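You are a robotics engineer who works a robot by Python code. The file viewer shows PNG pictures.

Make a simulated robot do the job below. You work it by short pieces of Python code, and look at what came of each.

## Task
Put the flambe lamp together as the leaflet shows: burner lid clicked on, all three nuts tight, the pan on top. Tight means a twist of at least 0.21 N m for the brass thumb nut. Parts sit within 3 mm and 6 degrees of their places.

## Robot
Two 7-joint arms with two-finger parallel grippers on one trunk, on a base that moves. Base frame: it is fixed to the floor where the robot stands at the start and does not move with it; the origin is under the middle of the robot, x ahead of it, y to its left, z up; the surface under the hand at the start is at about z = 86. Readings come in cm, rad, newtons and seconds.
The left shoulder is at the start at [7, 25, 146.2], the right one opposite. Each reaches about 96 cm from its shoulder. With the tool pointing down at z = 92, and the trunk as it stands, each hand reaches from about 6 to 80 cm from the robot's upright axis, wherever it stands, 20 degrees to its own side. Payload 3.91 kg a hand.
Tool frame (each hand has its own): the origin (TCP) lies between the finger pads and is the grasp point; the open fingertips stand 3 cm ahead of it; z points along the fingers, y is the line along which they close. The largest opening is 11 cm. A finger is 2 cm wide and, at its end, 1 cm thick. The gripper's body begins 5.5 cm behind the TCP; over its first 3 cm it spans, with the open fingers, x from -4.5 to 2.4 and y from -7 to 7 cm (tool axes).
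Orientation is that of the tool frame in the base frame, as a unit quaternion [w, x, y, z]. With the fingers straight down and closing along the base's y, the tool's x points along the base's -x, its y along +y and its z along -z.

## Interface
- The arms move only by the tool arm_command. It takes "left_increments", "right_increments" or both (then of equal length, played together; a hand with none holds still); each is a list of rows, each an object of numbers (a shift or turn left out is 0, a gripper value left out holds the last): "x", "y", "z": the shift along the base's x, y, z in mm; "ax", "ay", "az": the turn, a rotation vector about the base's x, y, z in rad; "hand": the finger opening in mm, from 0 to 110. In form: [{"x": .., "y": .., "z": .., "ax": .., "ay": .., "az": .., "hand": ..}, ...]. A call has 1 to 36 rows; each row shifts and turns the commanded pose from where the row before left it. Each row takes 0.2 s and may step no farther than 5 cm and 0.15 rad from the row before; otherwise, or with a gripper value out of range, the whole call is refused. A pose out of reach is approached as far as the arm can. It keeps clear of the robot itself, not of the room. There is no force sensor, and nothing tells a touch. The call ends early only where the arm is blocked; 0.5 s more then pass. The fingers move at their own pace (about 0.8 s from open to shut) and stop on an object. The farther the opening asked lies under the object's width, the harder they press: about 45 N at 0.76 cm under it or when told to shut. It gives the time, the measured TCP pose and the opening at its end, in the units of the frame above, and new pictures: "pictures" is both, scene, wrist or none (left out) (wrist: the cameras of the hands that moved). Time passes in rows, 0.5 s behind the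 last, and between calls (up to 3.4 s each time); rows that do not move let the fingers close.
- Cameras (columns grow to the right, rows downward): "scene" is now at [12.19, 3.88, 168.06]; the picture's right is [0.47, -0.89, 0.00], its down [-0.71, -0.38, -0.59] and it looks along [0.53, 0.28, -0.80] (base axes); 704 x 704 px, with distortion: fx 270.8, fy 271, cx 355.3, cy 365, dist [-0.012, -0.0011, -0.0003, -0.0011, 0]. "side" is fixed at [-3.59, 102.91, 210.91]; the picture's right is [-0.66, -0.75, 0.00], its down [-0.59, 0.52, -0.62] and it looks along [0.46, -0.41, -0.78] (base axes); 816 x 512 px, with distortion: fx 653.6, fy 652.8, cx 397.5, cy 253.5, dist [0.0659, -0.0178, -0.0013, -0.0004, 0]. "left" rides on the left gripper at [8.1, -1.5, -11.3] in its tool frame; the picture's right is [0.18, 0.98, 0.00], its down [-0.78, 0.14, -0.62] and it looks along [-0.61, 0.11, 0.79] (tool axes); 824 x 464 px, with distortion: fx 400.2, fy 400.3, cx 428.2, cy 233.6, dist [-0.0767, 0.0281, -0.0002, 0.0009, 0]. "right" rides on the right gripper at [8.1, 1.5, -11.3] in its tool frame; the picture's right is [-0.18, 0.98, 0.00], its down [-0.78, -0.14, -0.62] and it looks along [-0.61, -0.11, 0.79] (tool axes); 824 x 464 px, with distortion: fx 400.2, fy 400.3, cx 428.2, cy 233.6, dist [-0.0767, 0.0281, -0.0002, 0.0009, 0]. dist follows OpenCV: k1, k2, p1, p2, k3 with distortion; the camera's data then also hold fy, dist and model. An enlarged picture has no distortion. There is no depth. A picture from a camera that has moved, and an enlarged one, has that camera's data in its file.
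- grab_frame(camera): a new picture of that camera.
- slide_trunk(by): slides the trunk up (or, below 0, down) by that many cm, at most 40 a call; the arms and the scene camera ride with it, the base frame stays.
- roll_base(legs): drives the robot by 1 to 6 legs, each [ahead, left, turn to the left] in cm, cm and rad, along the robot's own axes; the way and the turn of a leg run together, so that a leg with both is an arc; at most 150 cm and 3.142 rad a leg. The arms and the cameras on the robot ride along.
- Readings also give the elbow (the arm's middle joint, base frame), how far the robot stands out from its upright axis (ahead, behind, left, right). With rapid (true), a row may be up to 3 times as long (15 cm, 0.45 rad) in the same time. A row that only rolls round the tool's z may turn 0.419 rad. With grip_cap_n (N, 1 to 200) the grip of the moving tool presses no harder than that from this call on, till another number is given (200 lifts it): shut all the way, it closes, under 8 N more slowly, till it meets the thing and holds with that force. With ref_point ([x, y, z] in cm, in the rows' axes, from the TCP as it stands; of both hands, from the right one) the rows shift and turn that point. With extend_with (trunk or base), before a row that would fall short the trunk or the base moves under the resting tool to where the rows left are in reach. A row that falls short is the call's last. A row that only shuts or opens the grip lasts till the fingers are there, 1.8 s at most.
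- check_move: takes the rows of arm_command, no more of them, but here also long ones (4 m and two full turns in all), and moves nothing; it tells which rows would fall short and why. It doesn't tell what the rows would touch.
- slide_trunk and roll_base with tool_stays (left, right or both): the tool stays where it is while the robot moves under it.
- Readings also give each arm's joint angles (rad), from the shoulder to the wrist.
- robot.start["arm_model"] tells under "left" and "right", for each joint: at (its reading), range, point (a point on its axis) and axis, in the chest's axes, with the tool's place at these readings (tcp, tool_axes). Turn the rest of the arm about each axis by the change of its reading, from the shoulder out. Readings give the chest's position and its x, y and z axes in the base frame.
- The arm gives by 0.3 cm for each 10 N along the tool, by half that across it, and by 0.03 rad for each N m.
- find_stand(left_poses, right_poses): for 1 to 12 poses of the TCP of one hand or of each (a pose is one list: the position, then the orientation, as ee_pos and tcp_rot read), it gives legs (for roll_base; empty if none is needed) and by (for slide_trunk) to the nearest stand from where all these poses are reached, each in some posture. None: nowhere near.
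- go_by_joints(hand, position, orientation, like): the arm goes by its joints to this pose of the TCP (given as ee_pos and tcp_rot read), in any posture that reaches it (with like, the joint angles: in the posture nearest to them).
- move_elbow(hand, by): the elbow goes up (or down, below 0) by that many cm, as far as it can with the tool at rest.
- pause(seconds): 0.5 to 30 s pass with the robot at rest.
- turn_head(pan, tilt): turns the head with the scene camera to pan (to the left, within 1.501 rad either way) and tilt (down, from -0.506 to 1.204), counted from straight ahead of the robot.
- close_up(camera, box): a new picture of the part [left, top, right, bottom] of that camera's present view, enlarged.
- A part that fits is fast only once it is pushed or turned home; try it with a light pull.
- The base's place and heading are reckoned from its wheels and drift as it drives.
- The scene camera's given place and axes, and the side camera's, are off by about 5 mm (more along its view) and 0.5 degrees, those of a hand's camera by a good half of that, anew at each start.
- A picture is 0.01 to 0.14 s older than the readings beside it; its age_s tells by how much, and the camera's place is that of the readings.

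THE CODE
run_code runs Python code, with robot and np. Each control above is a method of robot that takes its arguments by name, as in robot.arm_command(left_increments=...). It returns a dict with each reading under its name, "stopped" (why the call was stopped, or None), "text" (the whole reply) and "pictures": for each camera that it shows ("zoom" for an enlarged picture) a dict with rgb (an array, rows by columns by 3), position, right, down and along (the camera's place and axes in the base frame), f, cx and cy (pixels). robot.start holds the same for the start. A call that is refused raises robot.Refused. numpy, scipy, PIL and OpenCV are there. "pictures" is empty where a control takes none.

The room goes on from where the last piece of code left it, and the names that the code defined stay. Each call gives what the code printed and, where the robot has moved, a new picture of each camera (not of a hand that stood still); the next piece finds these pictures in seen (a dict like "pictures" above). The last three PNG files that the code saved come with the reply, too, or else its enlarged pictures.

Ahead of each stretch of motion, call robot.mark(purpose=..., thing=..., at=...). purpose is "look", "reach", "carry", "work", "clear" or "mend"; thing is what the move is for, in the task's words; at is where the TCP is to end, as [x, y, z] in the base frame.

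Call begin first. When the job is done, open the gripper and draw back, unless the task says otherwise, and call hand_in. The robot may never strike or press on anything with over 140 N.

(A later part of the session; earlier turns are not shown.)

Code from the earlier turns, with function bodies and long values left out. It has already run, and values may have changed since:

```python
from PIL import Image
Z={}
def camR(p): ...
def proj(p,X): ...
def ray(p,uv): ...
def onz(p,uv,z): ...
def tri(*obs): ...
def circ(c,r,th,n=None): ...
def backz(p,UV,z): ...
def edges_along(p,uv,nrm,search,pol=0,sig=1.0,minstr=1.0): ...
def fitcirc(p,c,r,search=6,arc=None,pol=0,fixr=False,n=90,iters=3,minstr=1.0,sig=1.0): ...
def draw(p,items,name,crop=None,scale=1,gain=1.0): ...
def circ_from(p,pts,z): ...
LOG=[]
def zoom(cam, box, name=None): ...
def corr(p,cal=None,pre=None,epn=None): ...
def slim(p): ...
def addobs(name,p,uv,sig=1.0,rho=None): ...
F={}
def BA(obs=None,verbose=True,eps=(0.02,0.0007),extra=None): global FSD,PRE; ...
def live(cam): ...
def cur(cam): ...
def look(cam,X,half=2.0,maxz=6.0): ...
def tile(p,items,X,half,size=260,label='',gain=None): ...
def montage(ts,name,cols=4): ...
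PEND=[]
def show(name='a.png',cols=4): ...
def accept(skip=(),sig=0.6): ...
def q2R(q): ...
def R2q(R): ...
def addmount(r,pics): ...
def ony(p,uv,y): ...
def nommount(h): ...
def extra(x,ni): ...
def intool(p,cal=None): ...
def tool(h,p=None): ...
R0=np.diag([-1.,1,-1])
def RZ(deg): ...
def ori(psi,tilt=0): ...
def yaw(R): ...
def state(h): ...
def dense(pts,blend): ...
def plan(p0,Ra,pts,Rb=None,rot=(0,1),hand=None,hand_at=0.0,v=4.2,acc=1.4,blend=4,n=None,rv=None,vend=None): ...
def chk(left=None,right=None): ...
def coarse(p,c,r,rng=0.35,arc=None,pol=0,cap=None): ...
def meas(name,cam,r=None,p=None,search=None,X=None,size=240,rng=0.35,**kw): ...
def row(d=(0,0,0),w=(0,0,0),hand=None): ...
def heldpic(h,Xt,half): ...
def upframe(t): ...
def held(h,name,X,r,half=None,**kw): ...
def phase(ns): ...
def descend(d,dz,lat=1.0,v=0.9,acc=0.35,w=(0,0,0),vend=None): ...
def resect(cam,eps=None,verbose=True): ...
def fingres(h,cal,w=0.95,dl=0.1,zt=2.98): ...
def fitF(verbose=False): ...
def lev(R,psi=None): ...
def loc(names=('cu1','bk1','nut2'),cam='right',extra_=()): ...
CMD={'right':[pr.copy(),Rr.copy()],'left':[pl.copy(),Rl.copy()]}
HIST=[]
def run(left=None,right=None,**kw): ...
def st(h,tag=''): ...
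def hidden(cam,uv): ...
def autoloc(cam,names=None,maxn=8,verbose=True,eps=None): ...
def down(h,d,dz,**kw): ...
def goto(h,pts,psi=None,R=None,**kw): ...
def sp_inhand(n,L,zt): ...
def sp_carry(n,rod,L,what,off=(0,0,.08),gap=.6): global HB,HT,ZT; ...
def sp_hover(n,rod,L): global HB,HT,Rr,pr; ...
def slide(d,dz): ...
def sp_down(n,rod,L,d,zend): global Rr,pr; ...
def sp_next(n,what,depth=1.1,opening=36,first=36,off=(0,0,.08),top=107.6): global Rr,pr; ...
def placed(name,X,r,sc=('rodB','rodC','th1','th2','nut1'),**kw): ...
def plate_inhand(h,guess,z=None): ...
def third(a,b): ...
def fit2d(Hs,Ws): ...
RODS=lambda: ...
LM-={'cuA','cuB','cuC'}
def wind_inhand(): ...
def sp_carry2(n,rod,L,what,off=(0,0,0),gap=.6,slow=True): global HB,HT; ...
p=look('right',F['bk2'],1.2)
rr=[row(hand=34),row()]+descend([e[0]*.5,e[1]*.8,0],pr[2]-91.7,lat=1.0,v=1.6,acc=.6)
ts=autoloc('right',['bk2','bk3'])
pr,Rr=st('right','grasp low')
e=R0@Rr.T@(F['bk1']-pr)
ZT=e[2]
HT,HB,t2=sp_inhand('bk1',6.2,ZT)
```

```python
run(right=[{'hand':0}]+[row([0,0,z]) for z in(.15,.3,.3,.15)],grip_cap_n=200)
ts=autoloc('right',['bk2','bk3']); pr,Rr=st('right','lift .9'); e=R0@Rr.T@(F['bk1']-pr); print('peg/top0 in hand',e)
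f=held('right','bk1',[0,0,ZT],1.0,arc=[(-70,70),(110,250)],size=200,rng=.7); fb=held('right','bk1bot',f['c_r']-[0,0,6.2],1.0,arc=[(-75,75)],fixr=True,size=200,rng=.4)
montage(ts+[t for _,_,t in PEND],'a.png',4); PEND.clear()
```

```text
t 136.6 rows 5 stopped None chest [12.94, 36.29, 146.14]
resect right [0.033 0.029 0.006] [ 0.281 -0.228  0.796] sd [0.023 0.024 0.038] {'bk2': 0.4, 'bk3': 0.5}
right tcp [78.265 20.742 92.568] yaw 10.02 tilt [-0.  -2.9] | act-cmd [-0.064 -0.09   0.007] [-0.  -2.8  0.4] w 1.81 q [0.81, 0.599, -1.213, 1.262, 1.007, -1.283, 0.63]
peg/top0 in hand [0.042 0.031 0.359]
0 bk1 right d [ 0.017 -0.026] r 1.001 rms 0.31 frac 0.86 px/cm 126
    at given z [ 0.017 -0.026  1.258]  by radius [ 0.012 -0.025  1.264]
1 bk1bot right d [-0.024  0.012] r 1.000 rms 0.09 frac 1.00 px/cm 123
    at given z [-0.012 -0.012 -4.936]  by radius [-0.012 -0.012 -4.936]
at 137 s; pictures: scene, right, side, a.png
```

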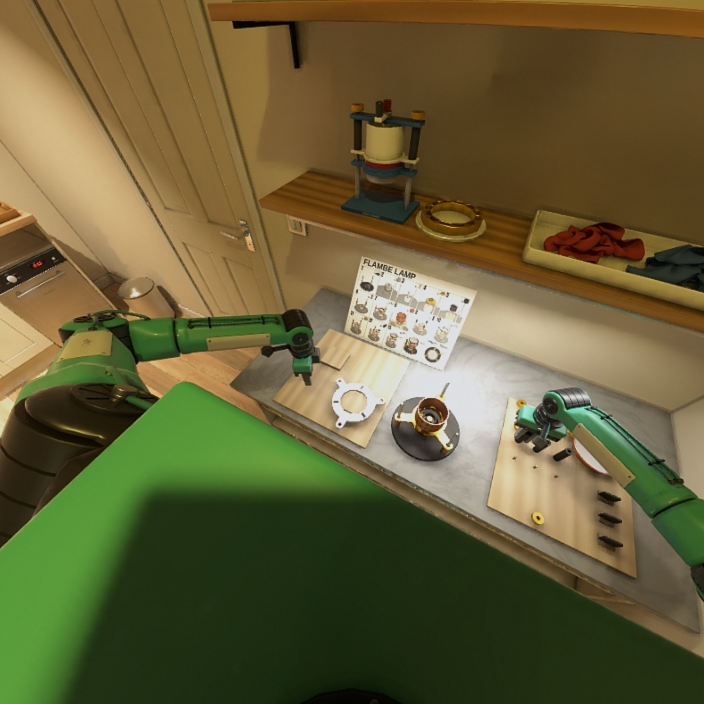

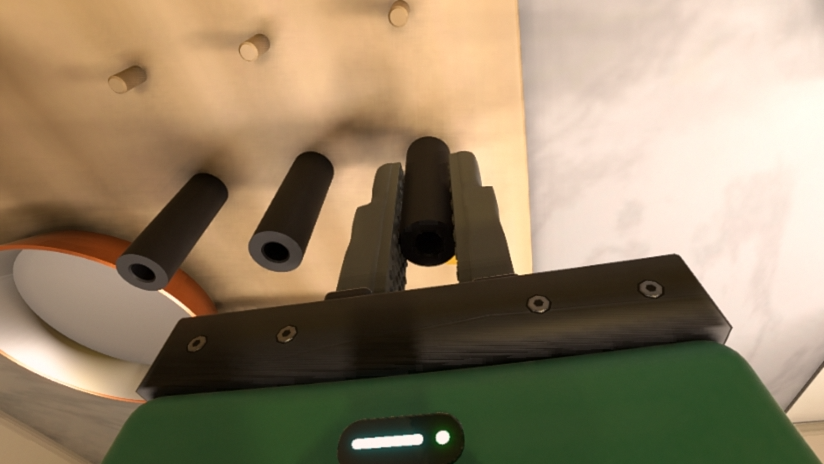

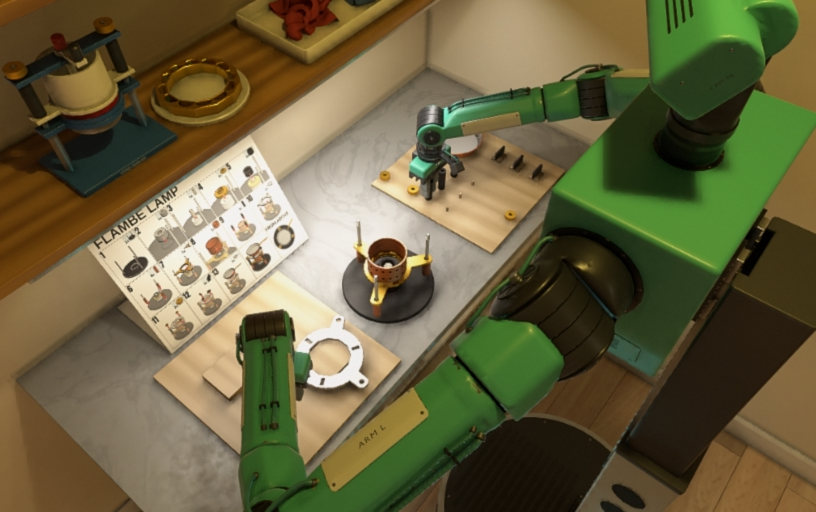

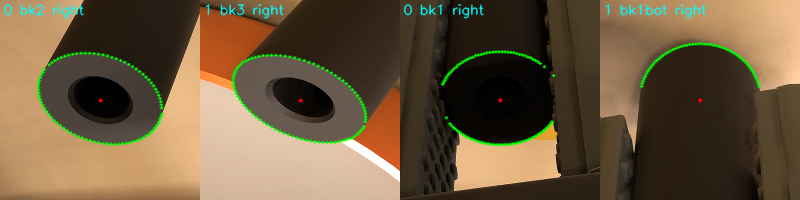

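```python
run(right=[row([0,0,z]) for z in(.2,.45,.6,.5,.25)])
pr,Rr=st('right','lift 2.9')
f=held('right','bk1',[0,0,ZT],1.0,arc=[(-70,70),(110,250)],size=200,rng=.7); PEND.clear()
assert abs(f['c_r'][2]-ZT)<.12
d=sp_carry2('bk1','rodB',6.2,'first black spacer',off=(-.08,.04,0),slow=False)
```

```text
t 137.9 rows 5 stopped None chest [12.93, 36.29, 146.14]
right tcp [78.239 20.732 94.642] yaw 10.06 tilt [-1.1 -3.8] | act-cmd [-0.09  -0.1    0.081] [-1.1 -3.8  1. ] w 1.81 q [0.824, 0.62, -1.203, 1.311, 1.014, -1.321, 0.648]
0 bk1 right d [ 0.018 -0.025] r 1.001 rms 0.36 frac 0.87 px/cm 126
    at given z [ 0.018 -0.025  1.258]  by radius [ 0.01  -0.024  1.267]
0 bk1 right d [ 0.018 -0.025] r 1.001 rms 0.36 frac 0.86 px/cm 126
    at given z [ 0.018 -0.025  1.258]  by radius [ 0.01  -0.024  1.267]
1 bk1bot right d [-0.026  0.012] r 1.000 rms 0.10 frac 1.00 px/cm 123
    at given z [-0.008 -0.013 -4.942]  by radius [-0.008 -0.013 -4.942]
1.81
t 141.5 rows 16 stopped None chest [12.79, 36.55, 146.2]
resect right [ 0.07   0.136 -0.069] [-0.892  2.054 -1.129] sd [0.014 0.016 0.007] {'rodC': 1.0, 'collar2': 0.3, 'th1': 0.6, 'th3': 0.5, 'nut2': 0.6, 'bk2': 0.4}
right tcp [ 59.828  53.383 107.026] yaw 10.04 tilt [-2.5 -3.4] | act-cmd [-0.185  0.064  0.086] [-2.5 -3.4  0.7] w 1.81 q [0.922, 0.096, -1.321, 1.566, 0.909, -1.707, 1.337]
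0 bk1 right d [ 0.018 -0.025] r 1.004 rms 0.27 frac 0.90 px/cm 126
    at given z [ 0.018 -0.025  1.258]  by radius [-0.015 -0.019  1.298]
1 bk1bot right d [-0.027  0.01 ] r 1.000 rms 0.13 frac 0.98 px/cm 123
    at given z [-0.009 -0.014 -4.942]  by radius [-0.009 -0.014 -4.942]
bottom [ 59.838  53.355 102.084] to rod [ 0.089 -0.011 -0.686] axis [0.001 0.002 1.   ]
at 141 s; pictures: scene, right, side, c.png, a.png, b.png
```

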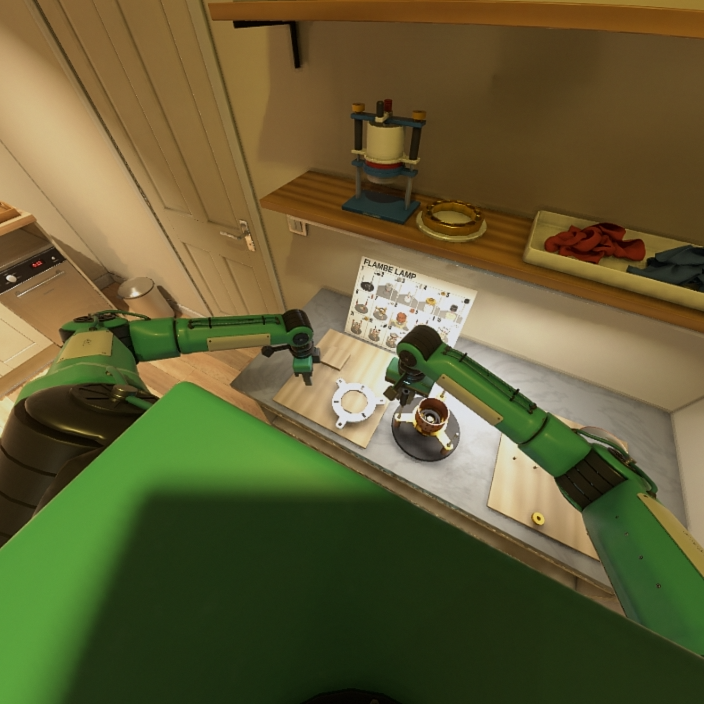

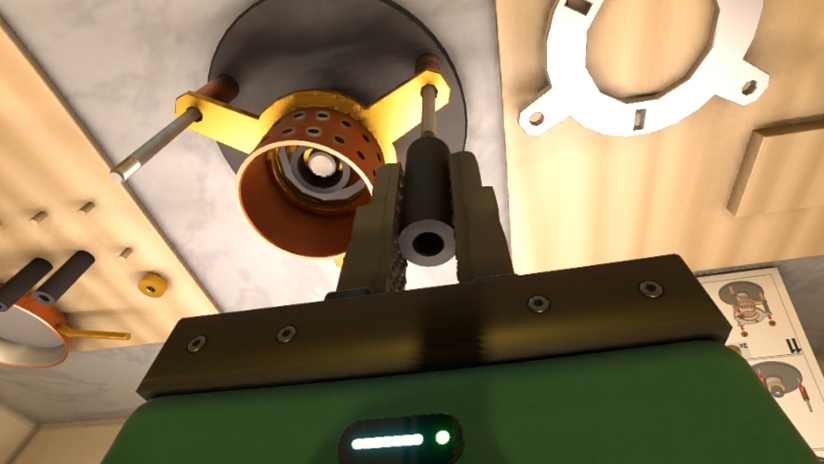

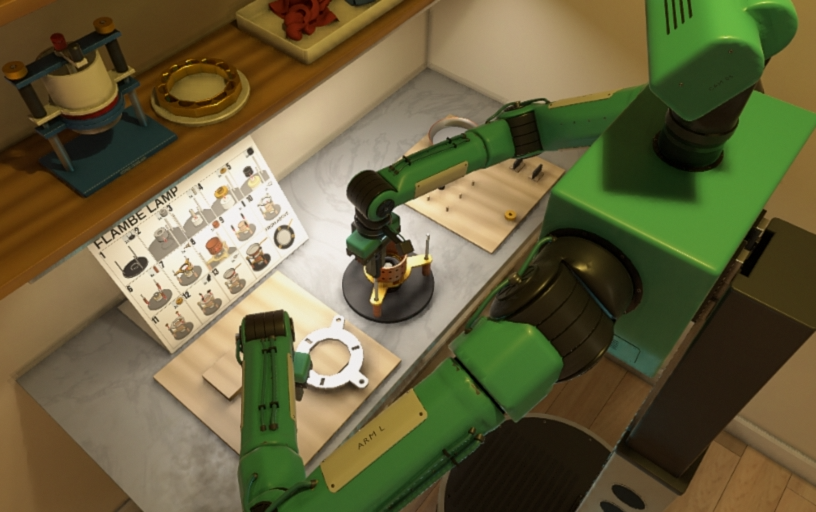

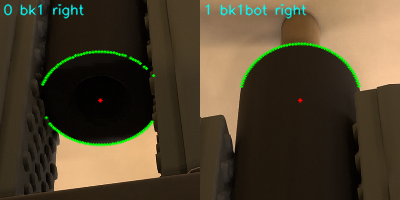

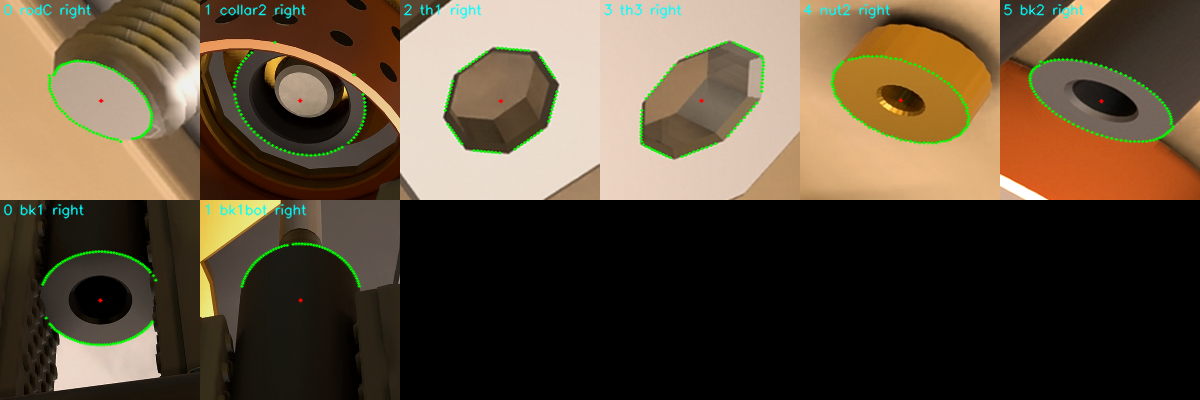

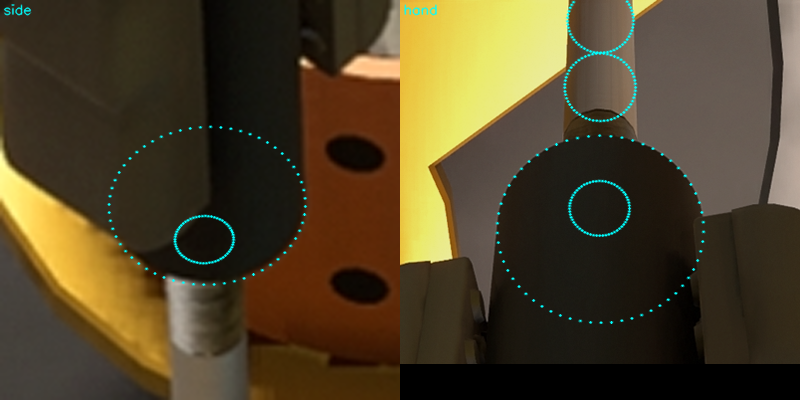

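```python
def sp_down(n,rod,L,d,zend):
    global pr,Rr
    run(right=slide(d,pr[2]-zend),grip_cap_n=25)
    ts=autoloc('right'); pr,Rr=st('right','down '+rod)
    f=held('right',n,[HT[0],HT[1],ZT],1.0,arc=[(-70,70)],size=200,fixr=True); ts+=[t for _,_,t in PEND]; PEND.clear()
    print('spacer top',pr+Rr@R0@f['c'],'rod',F[rod]); montage(ts,'a.png',6)
sp_down('bk1','rodB',6.2,d*.85,92.83-HB[2])
```

```text
t 144.7 rows 13 stopped None chest [12.92, 36.55, 146.06]
resect right [-0.082 -0.049  0.081] [-0.829  0.198  0.118] sd [0.039 0.034 0.033] {'th1': 0.2, 'nut2': 0.1}
right tcp [59.941 53.277 97.762] yaw 10.09 tilt [-0.8 -3.1] | act-cmd [-0.147 -0.032  0.076] [-0.8 -3.1  1.6] w 1.82 q [0.834, 0.084, -1.391, 1.41, 0.826, -1.538, 1.267]
0 bk1 right d [-0.001  0.001] r 1.000 rms 0.26 frac 0.85 px/cm 126
    at given z [ 0.017 -0.024  1.258]  by radius [ 0.017 -0.024  1.258]
spacer top [59.959 53.258 99.02 ] rod [ 59.927  53.344 101.398]
at 145 s; pictures: scene, right, side, a.png
```

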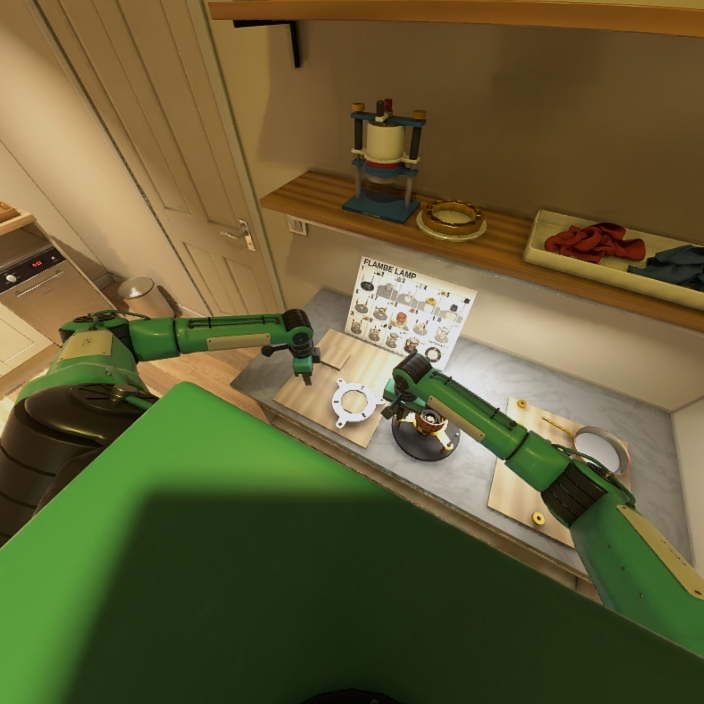

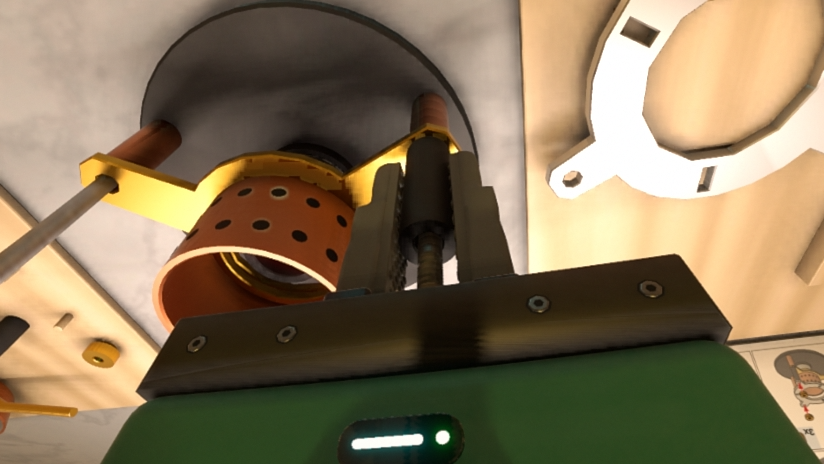

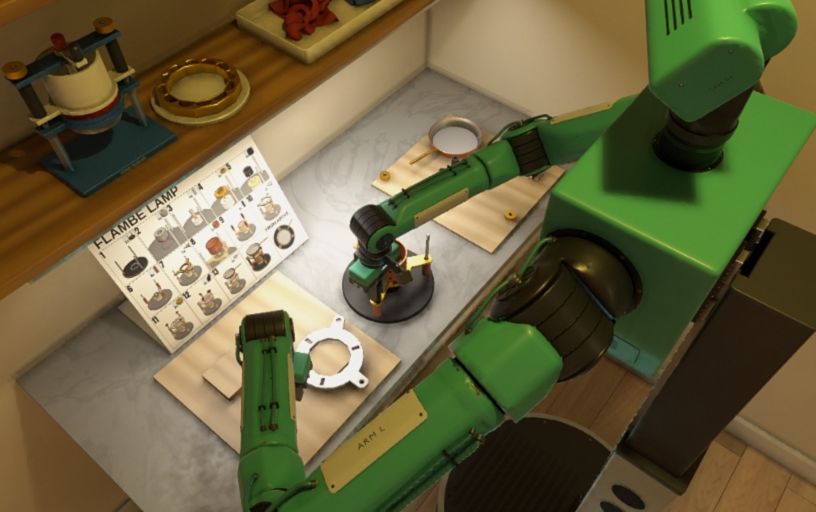

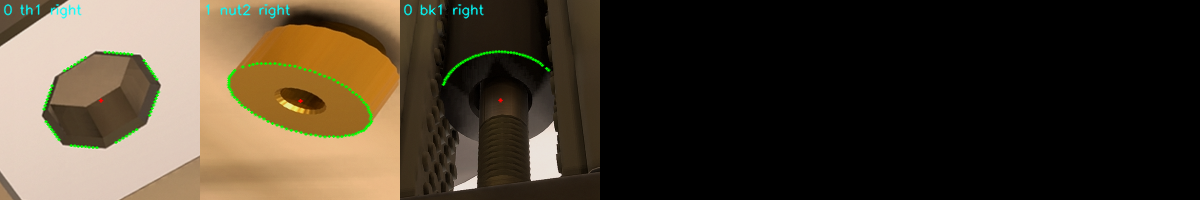

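```python
def bk_next(n,what,off=(-.05,-.05,.02)):
    global pr,Rr,ZT
    K=F[n]; g=np.array([K[0],K[1],K[2]-4.2+3])-np.array(off); p0=CMD['right'][0]
    rr=[{'hand':36.}]+goto('right',[[p0[0],p0[1],108],[g[0]-2,g[1]+10,107.6],[g[0],g[1],g[2]+12],g],10,blend=[2.6,7,4],vend=(6,2.0))
    robot.mark(purpose="reach",thing=what,at=g.tolist())
    run(right=rr)
    ts=autoloc('right'); pr,Rr=st('right','grasp '+n); e=R0@Rr.T@(K-pr); print('in hand',e); ZT=e[2]; return ts
ts=bk_next('bk2','second black spacer')
ts+=placed('bkB',np.r_[F['rodB'][:2],99.03],1.0,arc=[(-150,150)])
montage(ts,'a.png',6)
```

```text
t 150.3 rows 21 stopped None chest [12.87, 36.38, 146.15]
resect right [-0.146  0.078  0.015] [ 0.428  0.834 -0.34 ] sd [0.021 0.021 0.03 ] {'bk2': 0.5, 'bk3': 0.2}
right tcp [79.328 15.081 91.803] yaw 10.10 tilt [-1.1 -1.9] | act-cmd [-0.101 -0.037  0.095] [-1.1 -1.9  1.8] w 3.61 q [0.799, 0.667, -1.201, 1.22, 1.052, -1.237, 0.527]
in hand [ 0.05  -0.024  1.125]
0 bkB side d [ 0.013 -0.065] r 1.004 rms 0.18 frac 1.00 px/cm 28
1 bkB scene d [ 0.015 -0.045] r 0.999 rms 0.28 frac 0.88 px/cm 20
bkB (array([59.923, 53.294, 99.062]), [0.0, 0.0])
at 150 s; pictures: scene, right, side, a.png
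```

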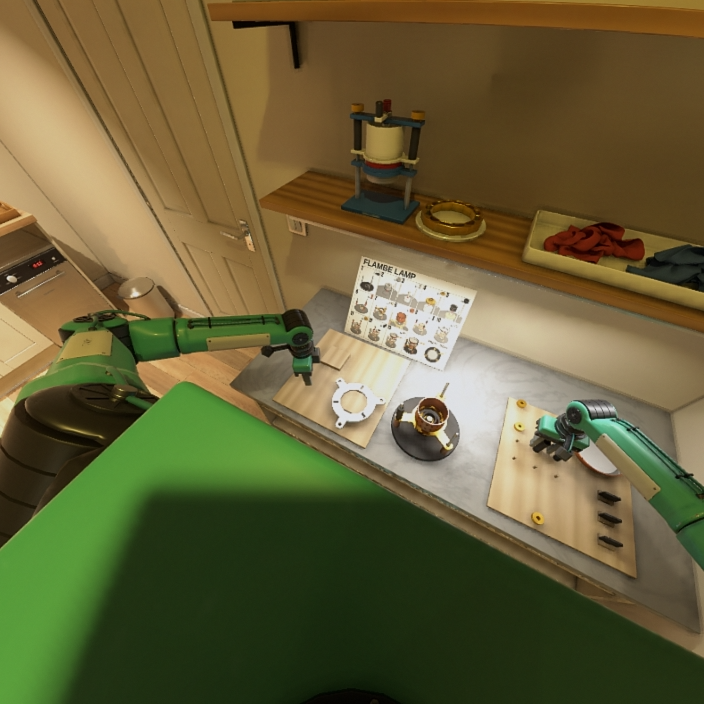

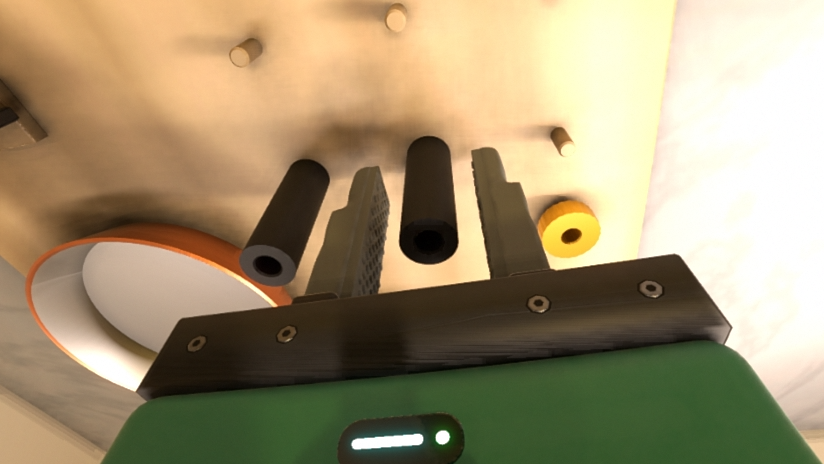

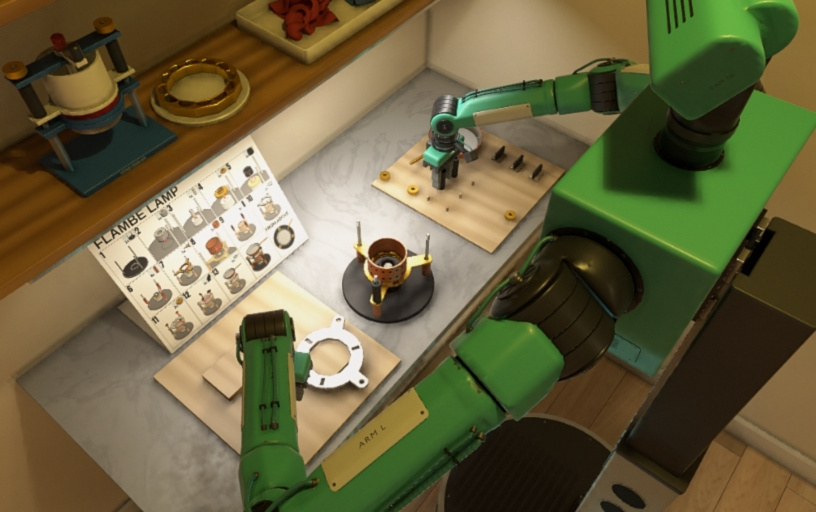

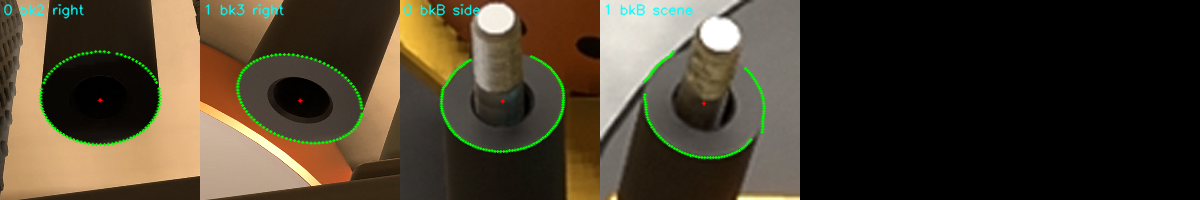

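```python
def bk_lift(n,what):
    global pr,Rr
    robot.mark(purpose="carry",thing=what+" off its peg",at=(pr+[0,0,2.6]).tolist())
    run(right=[{'hand':0}]+[row([0,0,z]) for z in(.15,.35,.5,.6,.6,.4)],grip_cap_n=200); LM.discard(n)
    pr,Rr=st('right','lifted')
    f=held('right',n,[0,0,ZT],1.0,arc=[(-70,70),(110,250)],size=200,rng=.7); PEND.clear()
    assert abs(f['c_r'][2]-ZT)<.15
bk_lift('bk2','second black spacer')
d=sp_carry2('bk2','rodA',6.2,'second black spacer',off=(-.15,-.04,0),slow=False)
```

```text
t 152.3 rows 7 stopped None chest [12.88, 36.38, 146.15]
right tcp [79.354 15.171 94.419] yaw 9.98 tilt [-1.1 -3.4] | act-cmd [-0.075  0.053  0.111] [-1.1 -3.3 -0.3] w 1.93 q [0.817, 0.696, -1.187, 1.285, 1.059, -1.286, 0.55]
0 bk2 right d [ 0.066 -0.023] r 1.001 rms 0.35 frac 0.90 px/cm 125
    at given z [ 0.066 -0.023  1.125]  by radius [ 0.061 -0.022  1.131]
0 bk2 right d [ 0.066 -0.022] r 1.001 rms 0.33 frac 0.92 px/cm 125
    at given z [ 0.066 -0.022  1.125]  by radius [ 0.06  -0.021  1.132]
1 bk2bot right d [-0.018  0.011] r 1.000 rms 0.10 frac 1.00 px/cm 123
    at given z [ 0.048 -0.012 -5.075]  by radius [ 0.048 -0.012 -5.075]
1.93
t 156.4 rows 15 stopped None chest [12.87, 36.63, 146.27]
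resect right [0.007 0.01  0.029] [ 0.032 -0.388  0.106] sd [0.051 0.048 0.05 ] {'nut2': 0.3, 'nut3': 0.3}
right tcp [ 74.22   46.331 107.105] yaw 10.08 tilt [-2.1 -2.5] | act-cmd [-0.157 -0.119  0.033] [-2.1 -2.5  1.5] w 1.93 q [1.018, 0.206, -1.239, 1.319, 0.991, -1.611, 1.009]
0 bk2 right d [ 0.069 -0.022] r 1.001 rms 0.33 frac 0.91 px/cm 125
    at given z [ 0.069 -0.022  1.125]  by radius [ 0.061 -0.02   1.135]
1 bk2bot right d [-0.019  0.009] r 1.000 rms 0.16 frac 1.00 px/cm 123
    at given z [ 0.05  -0.012 -5.075]  by radius [ 0.05  -0.012 -5.075]
bottom [ 74.284  46.317 102.03 ] to rod [-0.008  0.09  -0.633] axis [0.001 0.001 1.   ]
at 156 s; pictures: scene, right, side, c.png, a.png, b.png
```

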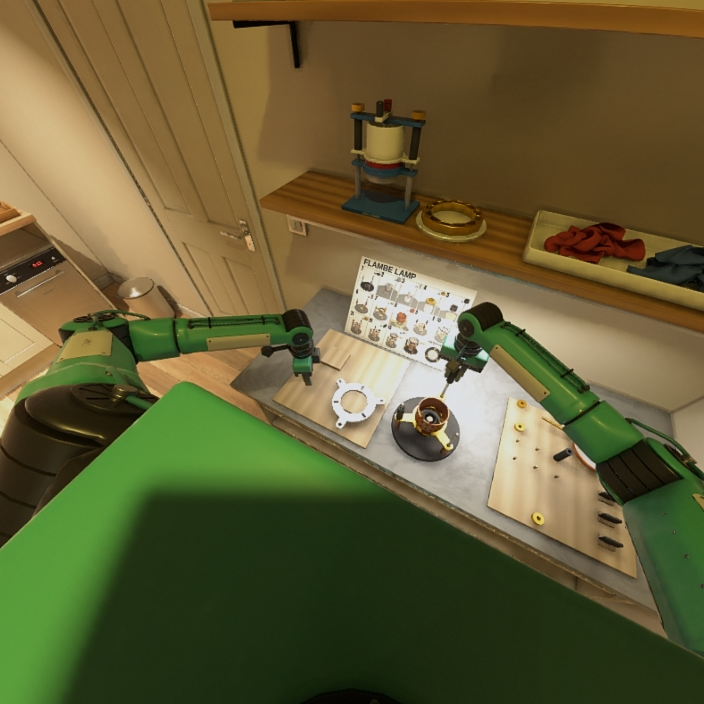

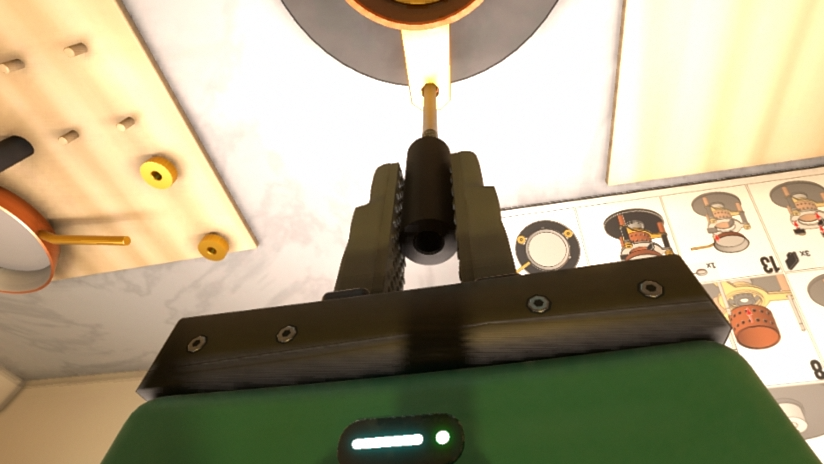

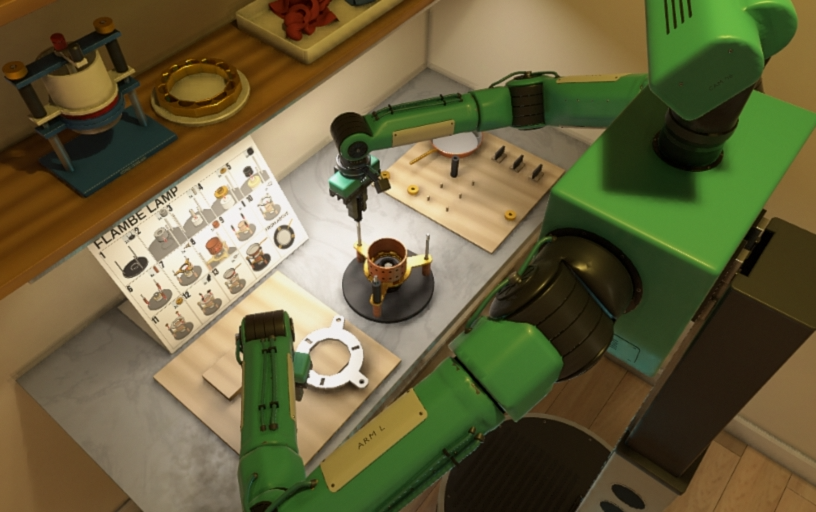

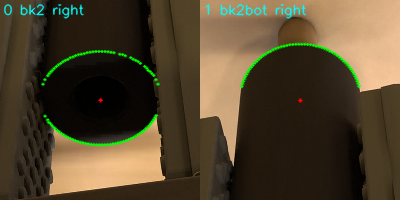

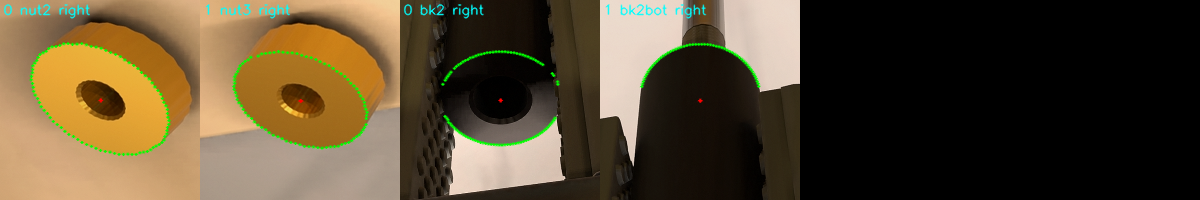

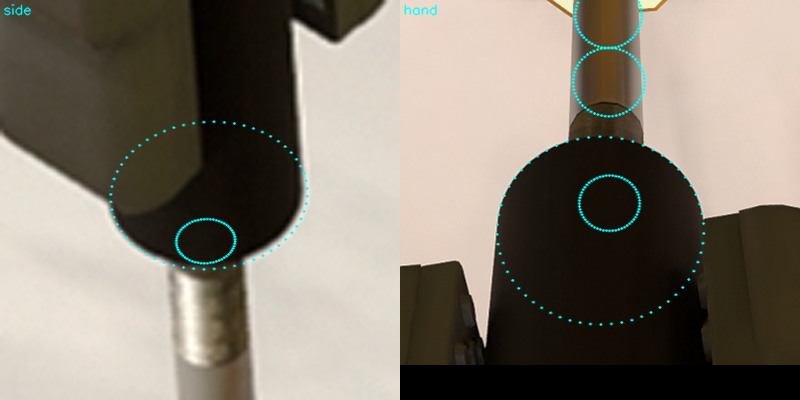

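```python
sp_down('bk2','rodA',6.2,np.array([-.01,.05,0]),92.85-HB[2])
```

```text
t 159.6 rows 13 stopped None chest [12.96, 36.52, 145.9]
resect right [0.02  0.066 0.017] [ 0.819 -0.444  0.745] sd [0.057 0.044 0.06 ] {'nut2': 0.1}
right tcp [74.229 46.452 97.893] yaw 10.06 tilt [ 0.7 -5.4] | act-cmd [-0.137 -0.047  0.001] [ 0.7 -5.4  1.1] w 1.95 q [0.934, 0.157, -1.293, 1.152, 0.927, -1.445, 0.944]
0 bk2 right d [-0.001  0.   ] r 1.000 rms 0.27 frac 0.88 px/cm 126
    at given z [ 0.068 -0.021  1.125]  by radius [ 0.068 -0.021  1.125]
spacer top [74.294 46.442 99.019] rod [ 74.276  46.406 101.397]
at 160 s; pictures: scene, right, side, a.png
```

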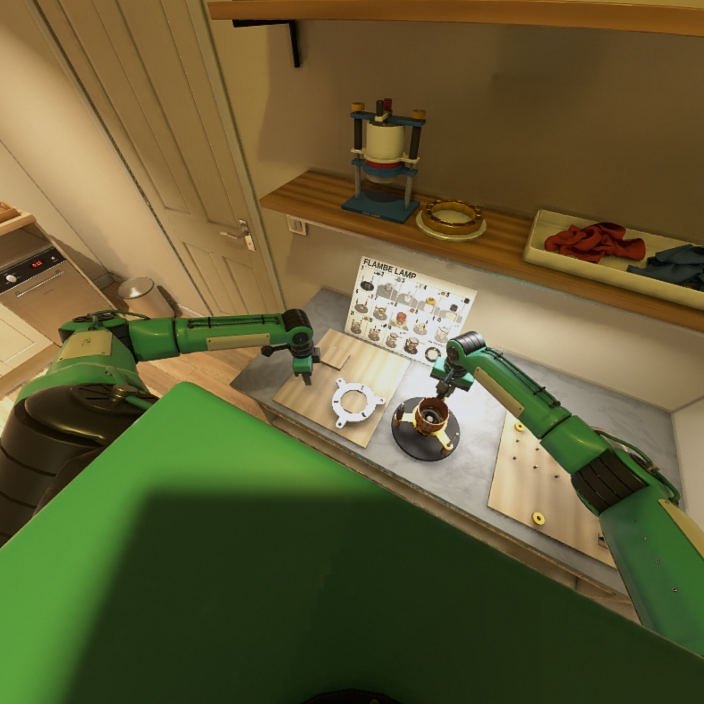

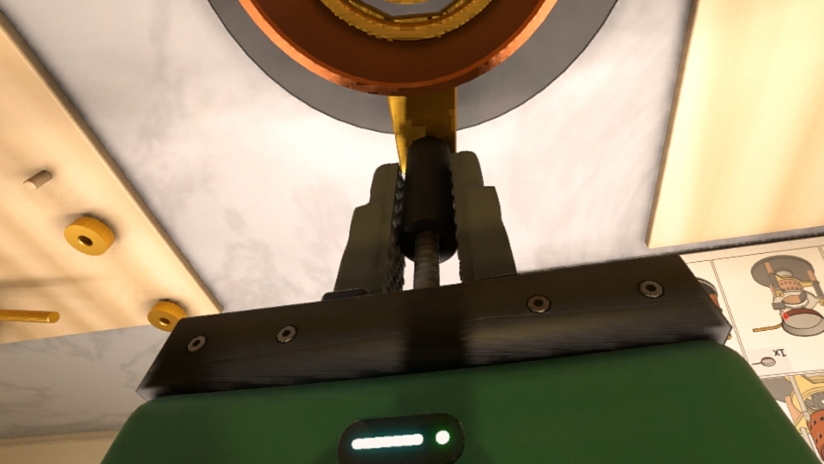

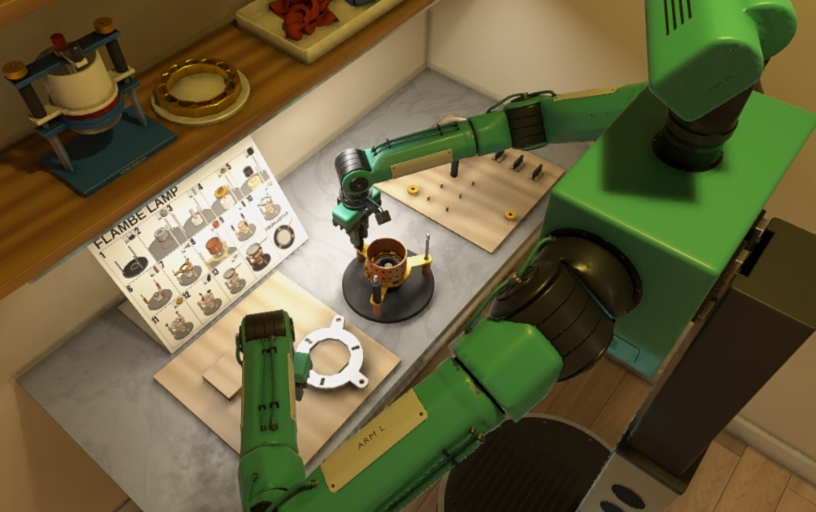

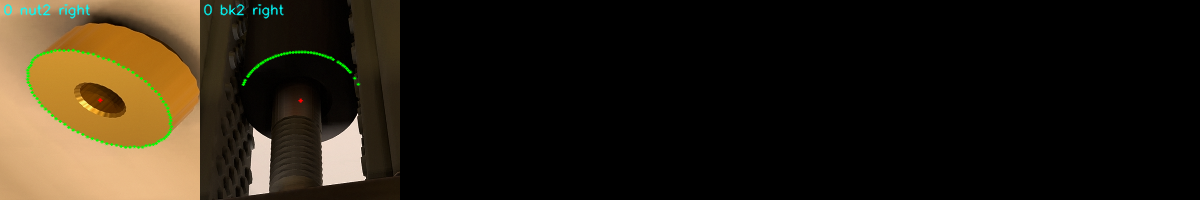

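```python
ts=bk_next('bk3','third black spacer',off=(-.07,-.01,.05))
ts+=placed('bkA',np.r_[F['rodA'][:2],99.03],1.0,arc=[(-150,150)])
montage(ts,'a.png',6)
```

```text
t 164.2 rows 20 stopped None chest [12.9, 36.39, 145.99]
resect right [-0.056  0.126  0.118] [0.707 1.472 0.309] sd [0.02  0.021 0.032] {'bk3': 0.4, 'nut2': 0.3}
right tcp [80.511  9.233 91.669] yaw 10.05 tilt [-2.  -3.9] | act-cmd [-0.016 -0.131 -0.007] [-2.  -3.9  0.8] w 3.65 q [0.794, 0.728, -1.182, 1.164, 1.103, -1.203, 0.408]
in hand [-0.027  0.125  1.258]
0 bkA side d [0.028 0.072] r 0.996 rms 0.19 frac 0.92 px/cm 27
1 bkA scene d [0.03  0.067] r 0.997 rms 0.21 frac 0.92 px/cm 19
bkA (array([74.31 , 46.474, 99.022]), [0.0, 0.0])
at 164 s; pictures: scene, right, side, a.png
```

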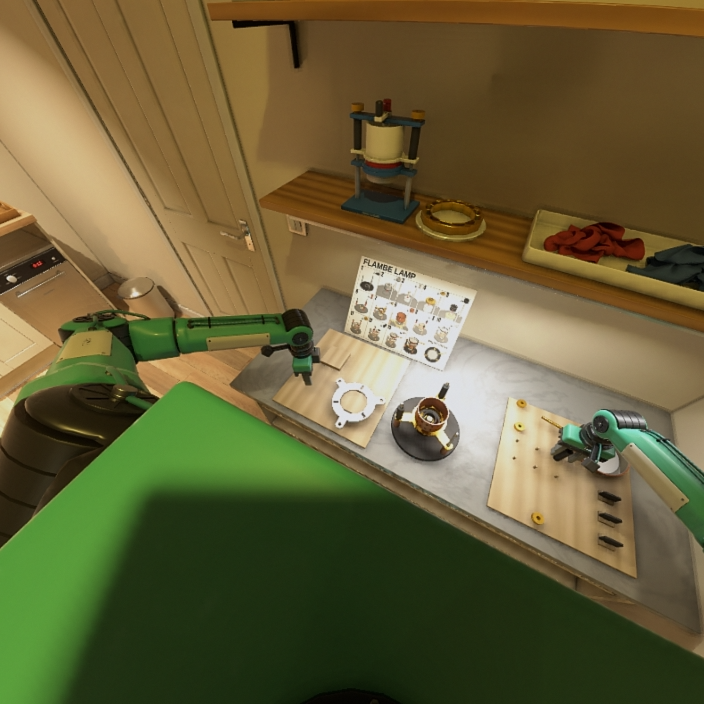

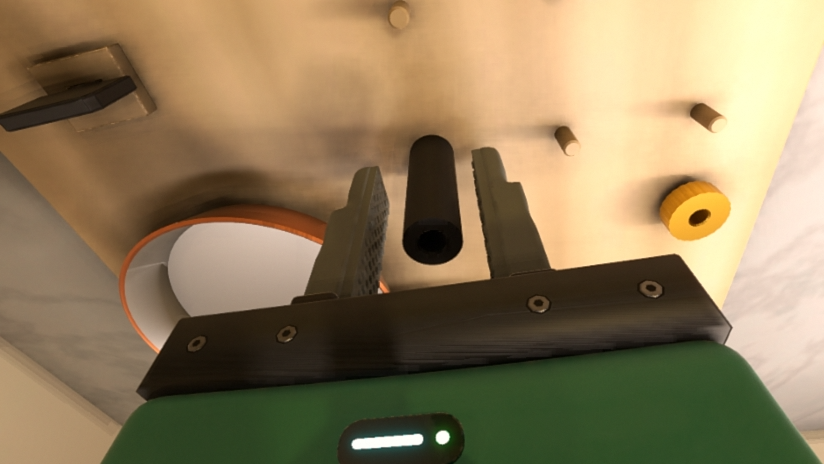

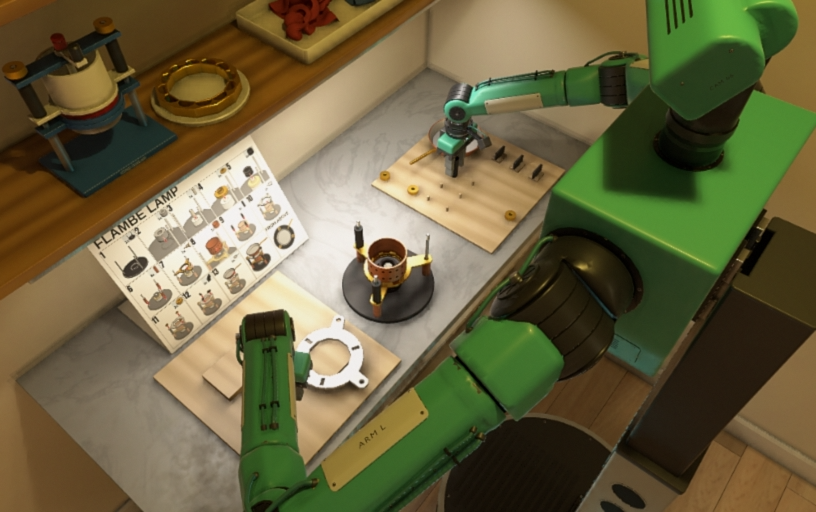

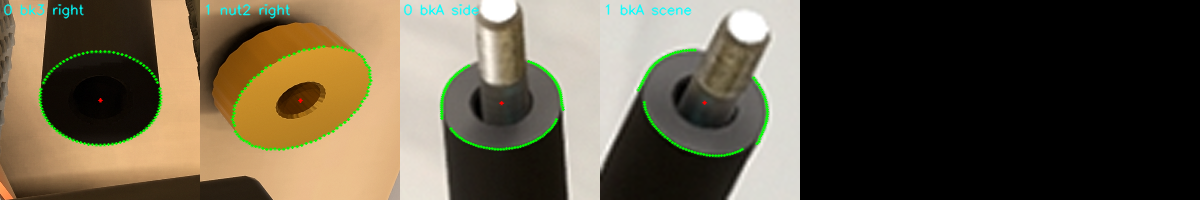

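```python
Z['fin3_a']=zoom('right',[0,35,170,140])
def bk_lift(n,what,dy=0):
    global pr,Rr
    robot.mark(purpose="carry",thing=what+" off its peg",at=(pr+[0,0,2.6]).tolist())
    run(right=([row(Rr@R0@np.array([0,dy,0]))] if dy else [])+[{'hand':0}]+[row([0,0,z]) for z in(.15,.35,.5,.6,.6,.4)],grip_cap_n=200); LM.discard(n)
    pr,Rr=st('right','lifted')
    f=held('right',n,[0,0,ZT],1.0,arc=[(-70,70),(110,250)],size=200,rng=.7); PEND.clear()
    assert abs(f['c_r'][2]-ZT)<.15
bk_lift('bk3','third black spacer',.06)
d=sp_carry2('bk3','rodC',6.2,'third black spacer',off=(-.09,.01,0),slow=False)
```

```text
t 166.5 rows 8 stopped None chest [12.91, 36.38, 145.99]
right tcp [80.403  9.408 94.186] yaw 10.01 tilt [-0.7 -4.2] | act-cmd [-0.114 -0.015 -0.09 ] [-0.7 -4.2  0.1] w 1.93 q [0.81, 0.761, -1.168, 1.236, 1.108, -1.251, 0.436]
0 bk3 right d [ 0.017 -0.021] r 1.000 rms 0.28 frac 0.87 px/cm 126
    at given z [ 0.017 -0.021  1.258]  by radius [ 0.019 -0.021  1.256]
0 bk3 right d [ 0.017 -0.021] r 1.000 rms 0.27 frac 0.87 px/cm 126
    at given z [ 0.017 -0.021  1.258]  by radius [ 0.02  -0.022  1.255]
1 bk3bot right d [-0.026  0.008] r 1.000 rms 0.11 frac 1.00 px/cm 123
    at given z [-0.008 -0.014 -4.942]  by radius [-0.008 -0.014 -4.942]
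1.93
t 170.5 rows 15 stopped None chest [12.87, 36.5, 146.22]
resect right [0.026 0.015 0.033] [-0.443  0.187 -1.339] sd [0.035 0.016 0.013] {'rodB': 0.2, 'collar2': 0.1, 'nut1': 0.3, 'nut2': 0.4}
right tcp [ 61.196  37.447 107.025] yaw 10.05 tilt [-1.  -2.5] | act-cmd [-0.003 -0.013  0.084] [-1.  -2.4  0.8] w 1.93 q [0.86, 0.483, -1.264, 1.881, 0.955, -1.689, 1.26]
0 bk3 right d [ 0.016 -0.021] r 1.002 rms 0.22 frac 0.97 px/cm 126
    at given z [ 0.016 -0.021  1.258]  by radius [ 0.001 -0.018  1.277]
1 bk3bot right d [-0.026  0.007] r 1.000 rms 0.26 frac 0.98 px/cm 123
    at given z [-0.01  -0.014 -4.942]  by radius [-0.01  -0.014 -4.942]
bottom [ 61.201  37.426 102.082] to rod [-0.098  0.029 -0.684] axis [0.002 0.001 1.   ]
at 171 s; pictures: scene, right, side, c.png, a.png, b.png
```

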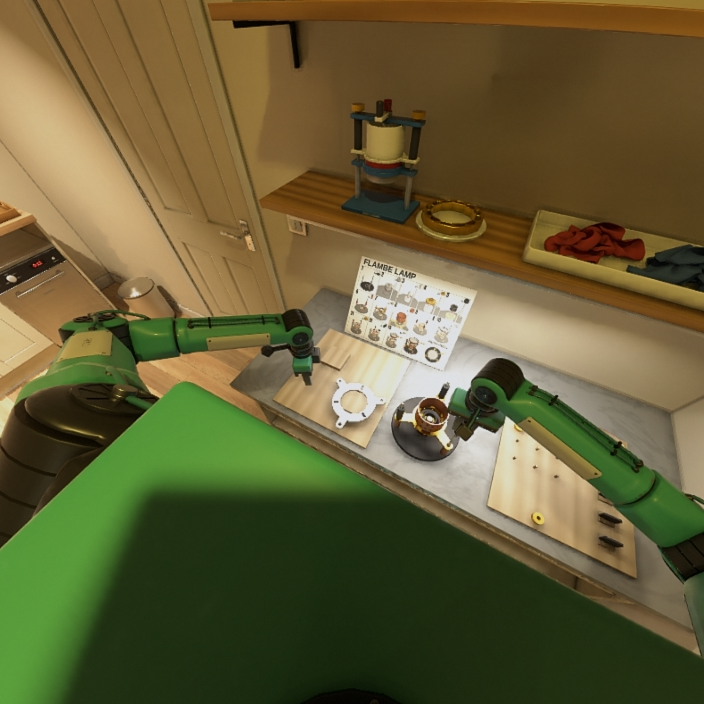

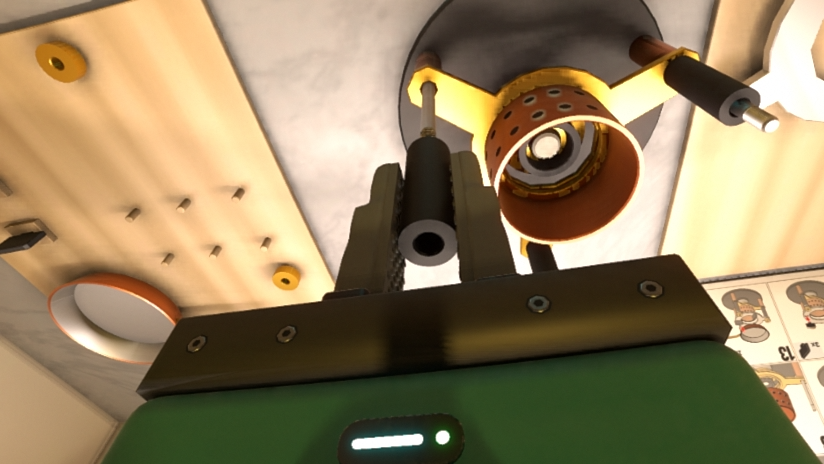

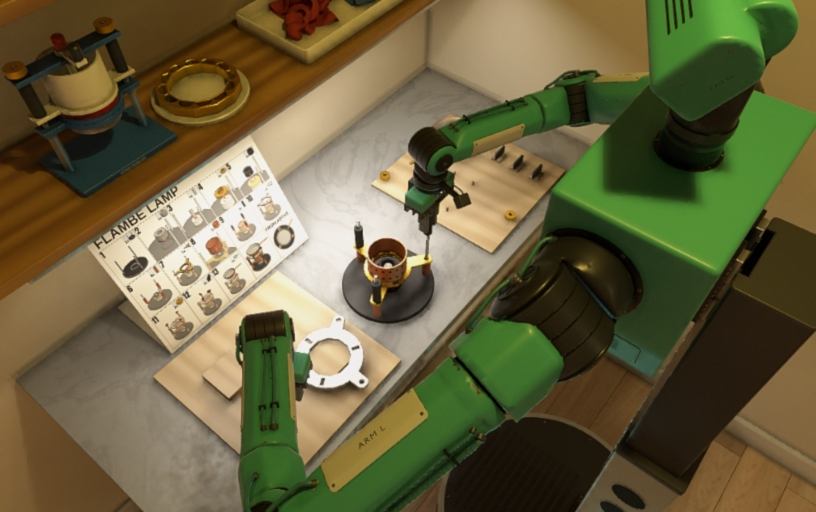

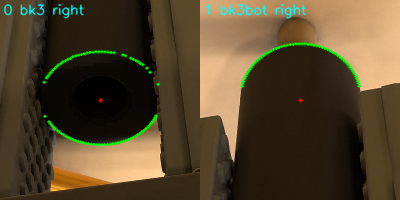

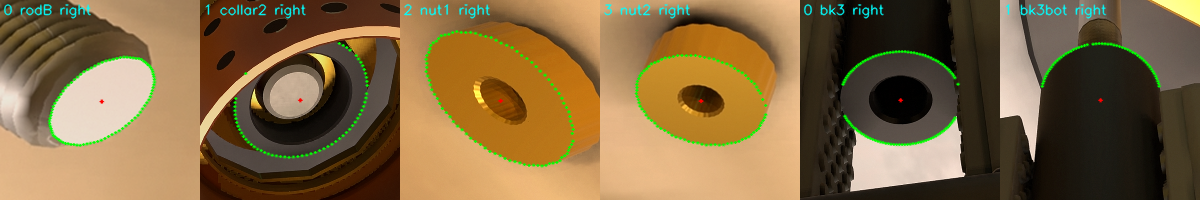

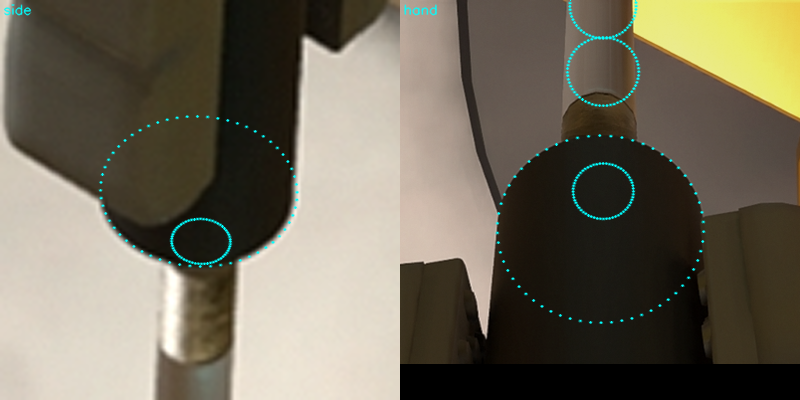

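```python
TC=(F['th1']+F['th2']+F['th3'])/3; PSI=phase(['th1','th2','th3']); print(TC,PSI)
gl=TC+RZ(PSI)@np.array([0,-5.8,0]); gl[2]=88.33+.2+3
rl=goto('left',[[gl[0],gl[1],gl[2]+7],gl],PSI,blend=4,vend=(2.5,1.2))
rr=slide(d*[.55,0,0],pr[2]-(92.85-HB[2]))
chk(rl,rr)
robot.mark(purpose="carry",thing="third black spacer down its rod (right hand); the left reaches for the top ring",at=[pr[0],pr[1],92.85-HB[2]])
run(rl,rr,grip_cap_n=25)
ts=autoloc('right'); pr,Rr=st('right','down rodC')
f=held('right','bk3',[HT[0],HT[1],ZT],1.0,arc=[(-70,70)],size=200,fixr=True); ts+=[t for _,_,t in PEND]; PEND.clear(); print('spacer top',pr+Rr@R0@f['c'])
ts+=autoloc('left'); pl,Rl=st('left','grasp top'); print('centre in hand',R0@Rl.T@(TC-pl))
montage(ts,'a.png',6)
Z['topgrip']=zoom('left',[300,60,640,250],'b.png')
```

```text
[57.451 68.703 89.132] -50.555951431394256
13 every row is in reach
t 174.0 rows 13 stopped None chest [12.93, 36.37, 146.07]
no landmarks right
right tcp [61.092 37.285 97.71 ] yaw 10.02 tilt [-2.1 -2.3] | act-cmd [-0.053 -0.175  0.002] [-2.1 -2.3  0.3] w 1.95 q [0.768, 0.463, -1.337, 1.731, 0.843, -1.522, 1.199]
0 bk3 right d [0.001 0.   ] r 1.000 rms 0.38 frac 0.92 px/cm 126
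    at given z [ 0.018 -0.02   1.258]  by radius [ 0.018 -0.02   1.258]
spacer top [61.11  37.27  98.968]
no landmarks left
left tcp [53.064 65.102 91.386] yaw -50.38 tilt [-2.8 -3.1] | act-cmd [ 0.092  0.084 -0.144] [-2.8 -3.1  3. ] w 4.25 q [0.529, 0.731, -1.183, 1.777, 0.771, -1.358, -0.075]
centre in hand [ 0.014  5.674 -2.257]
at 174 s; pictures: scene, right, left, side, a.png, b.png
```

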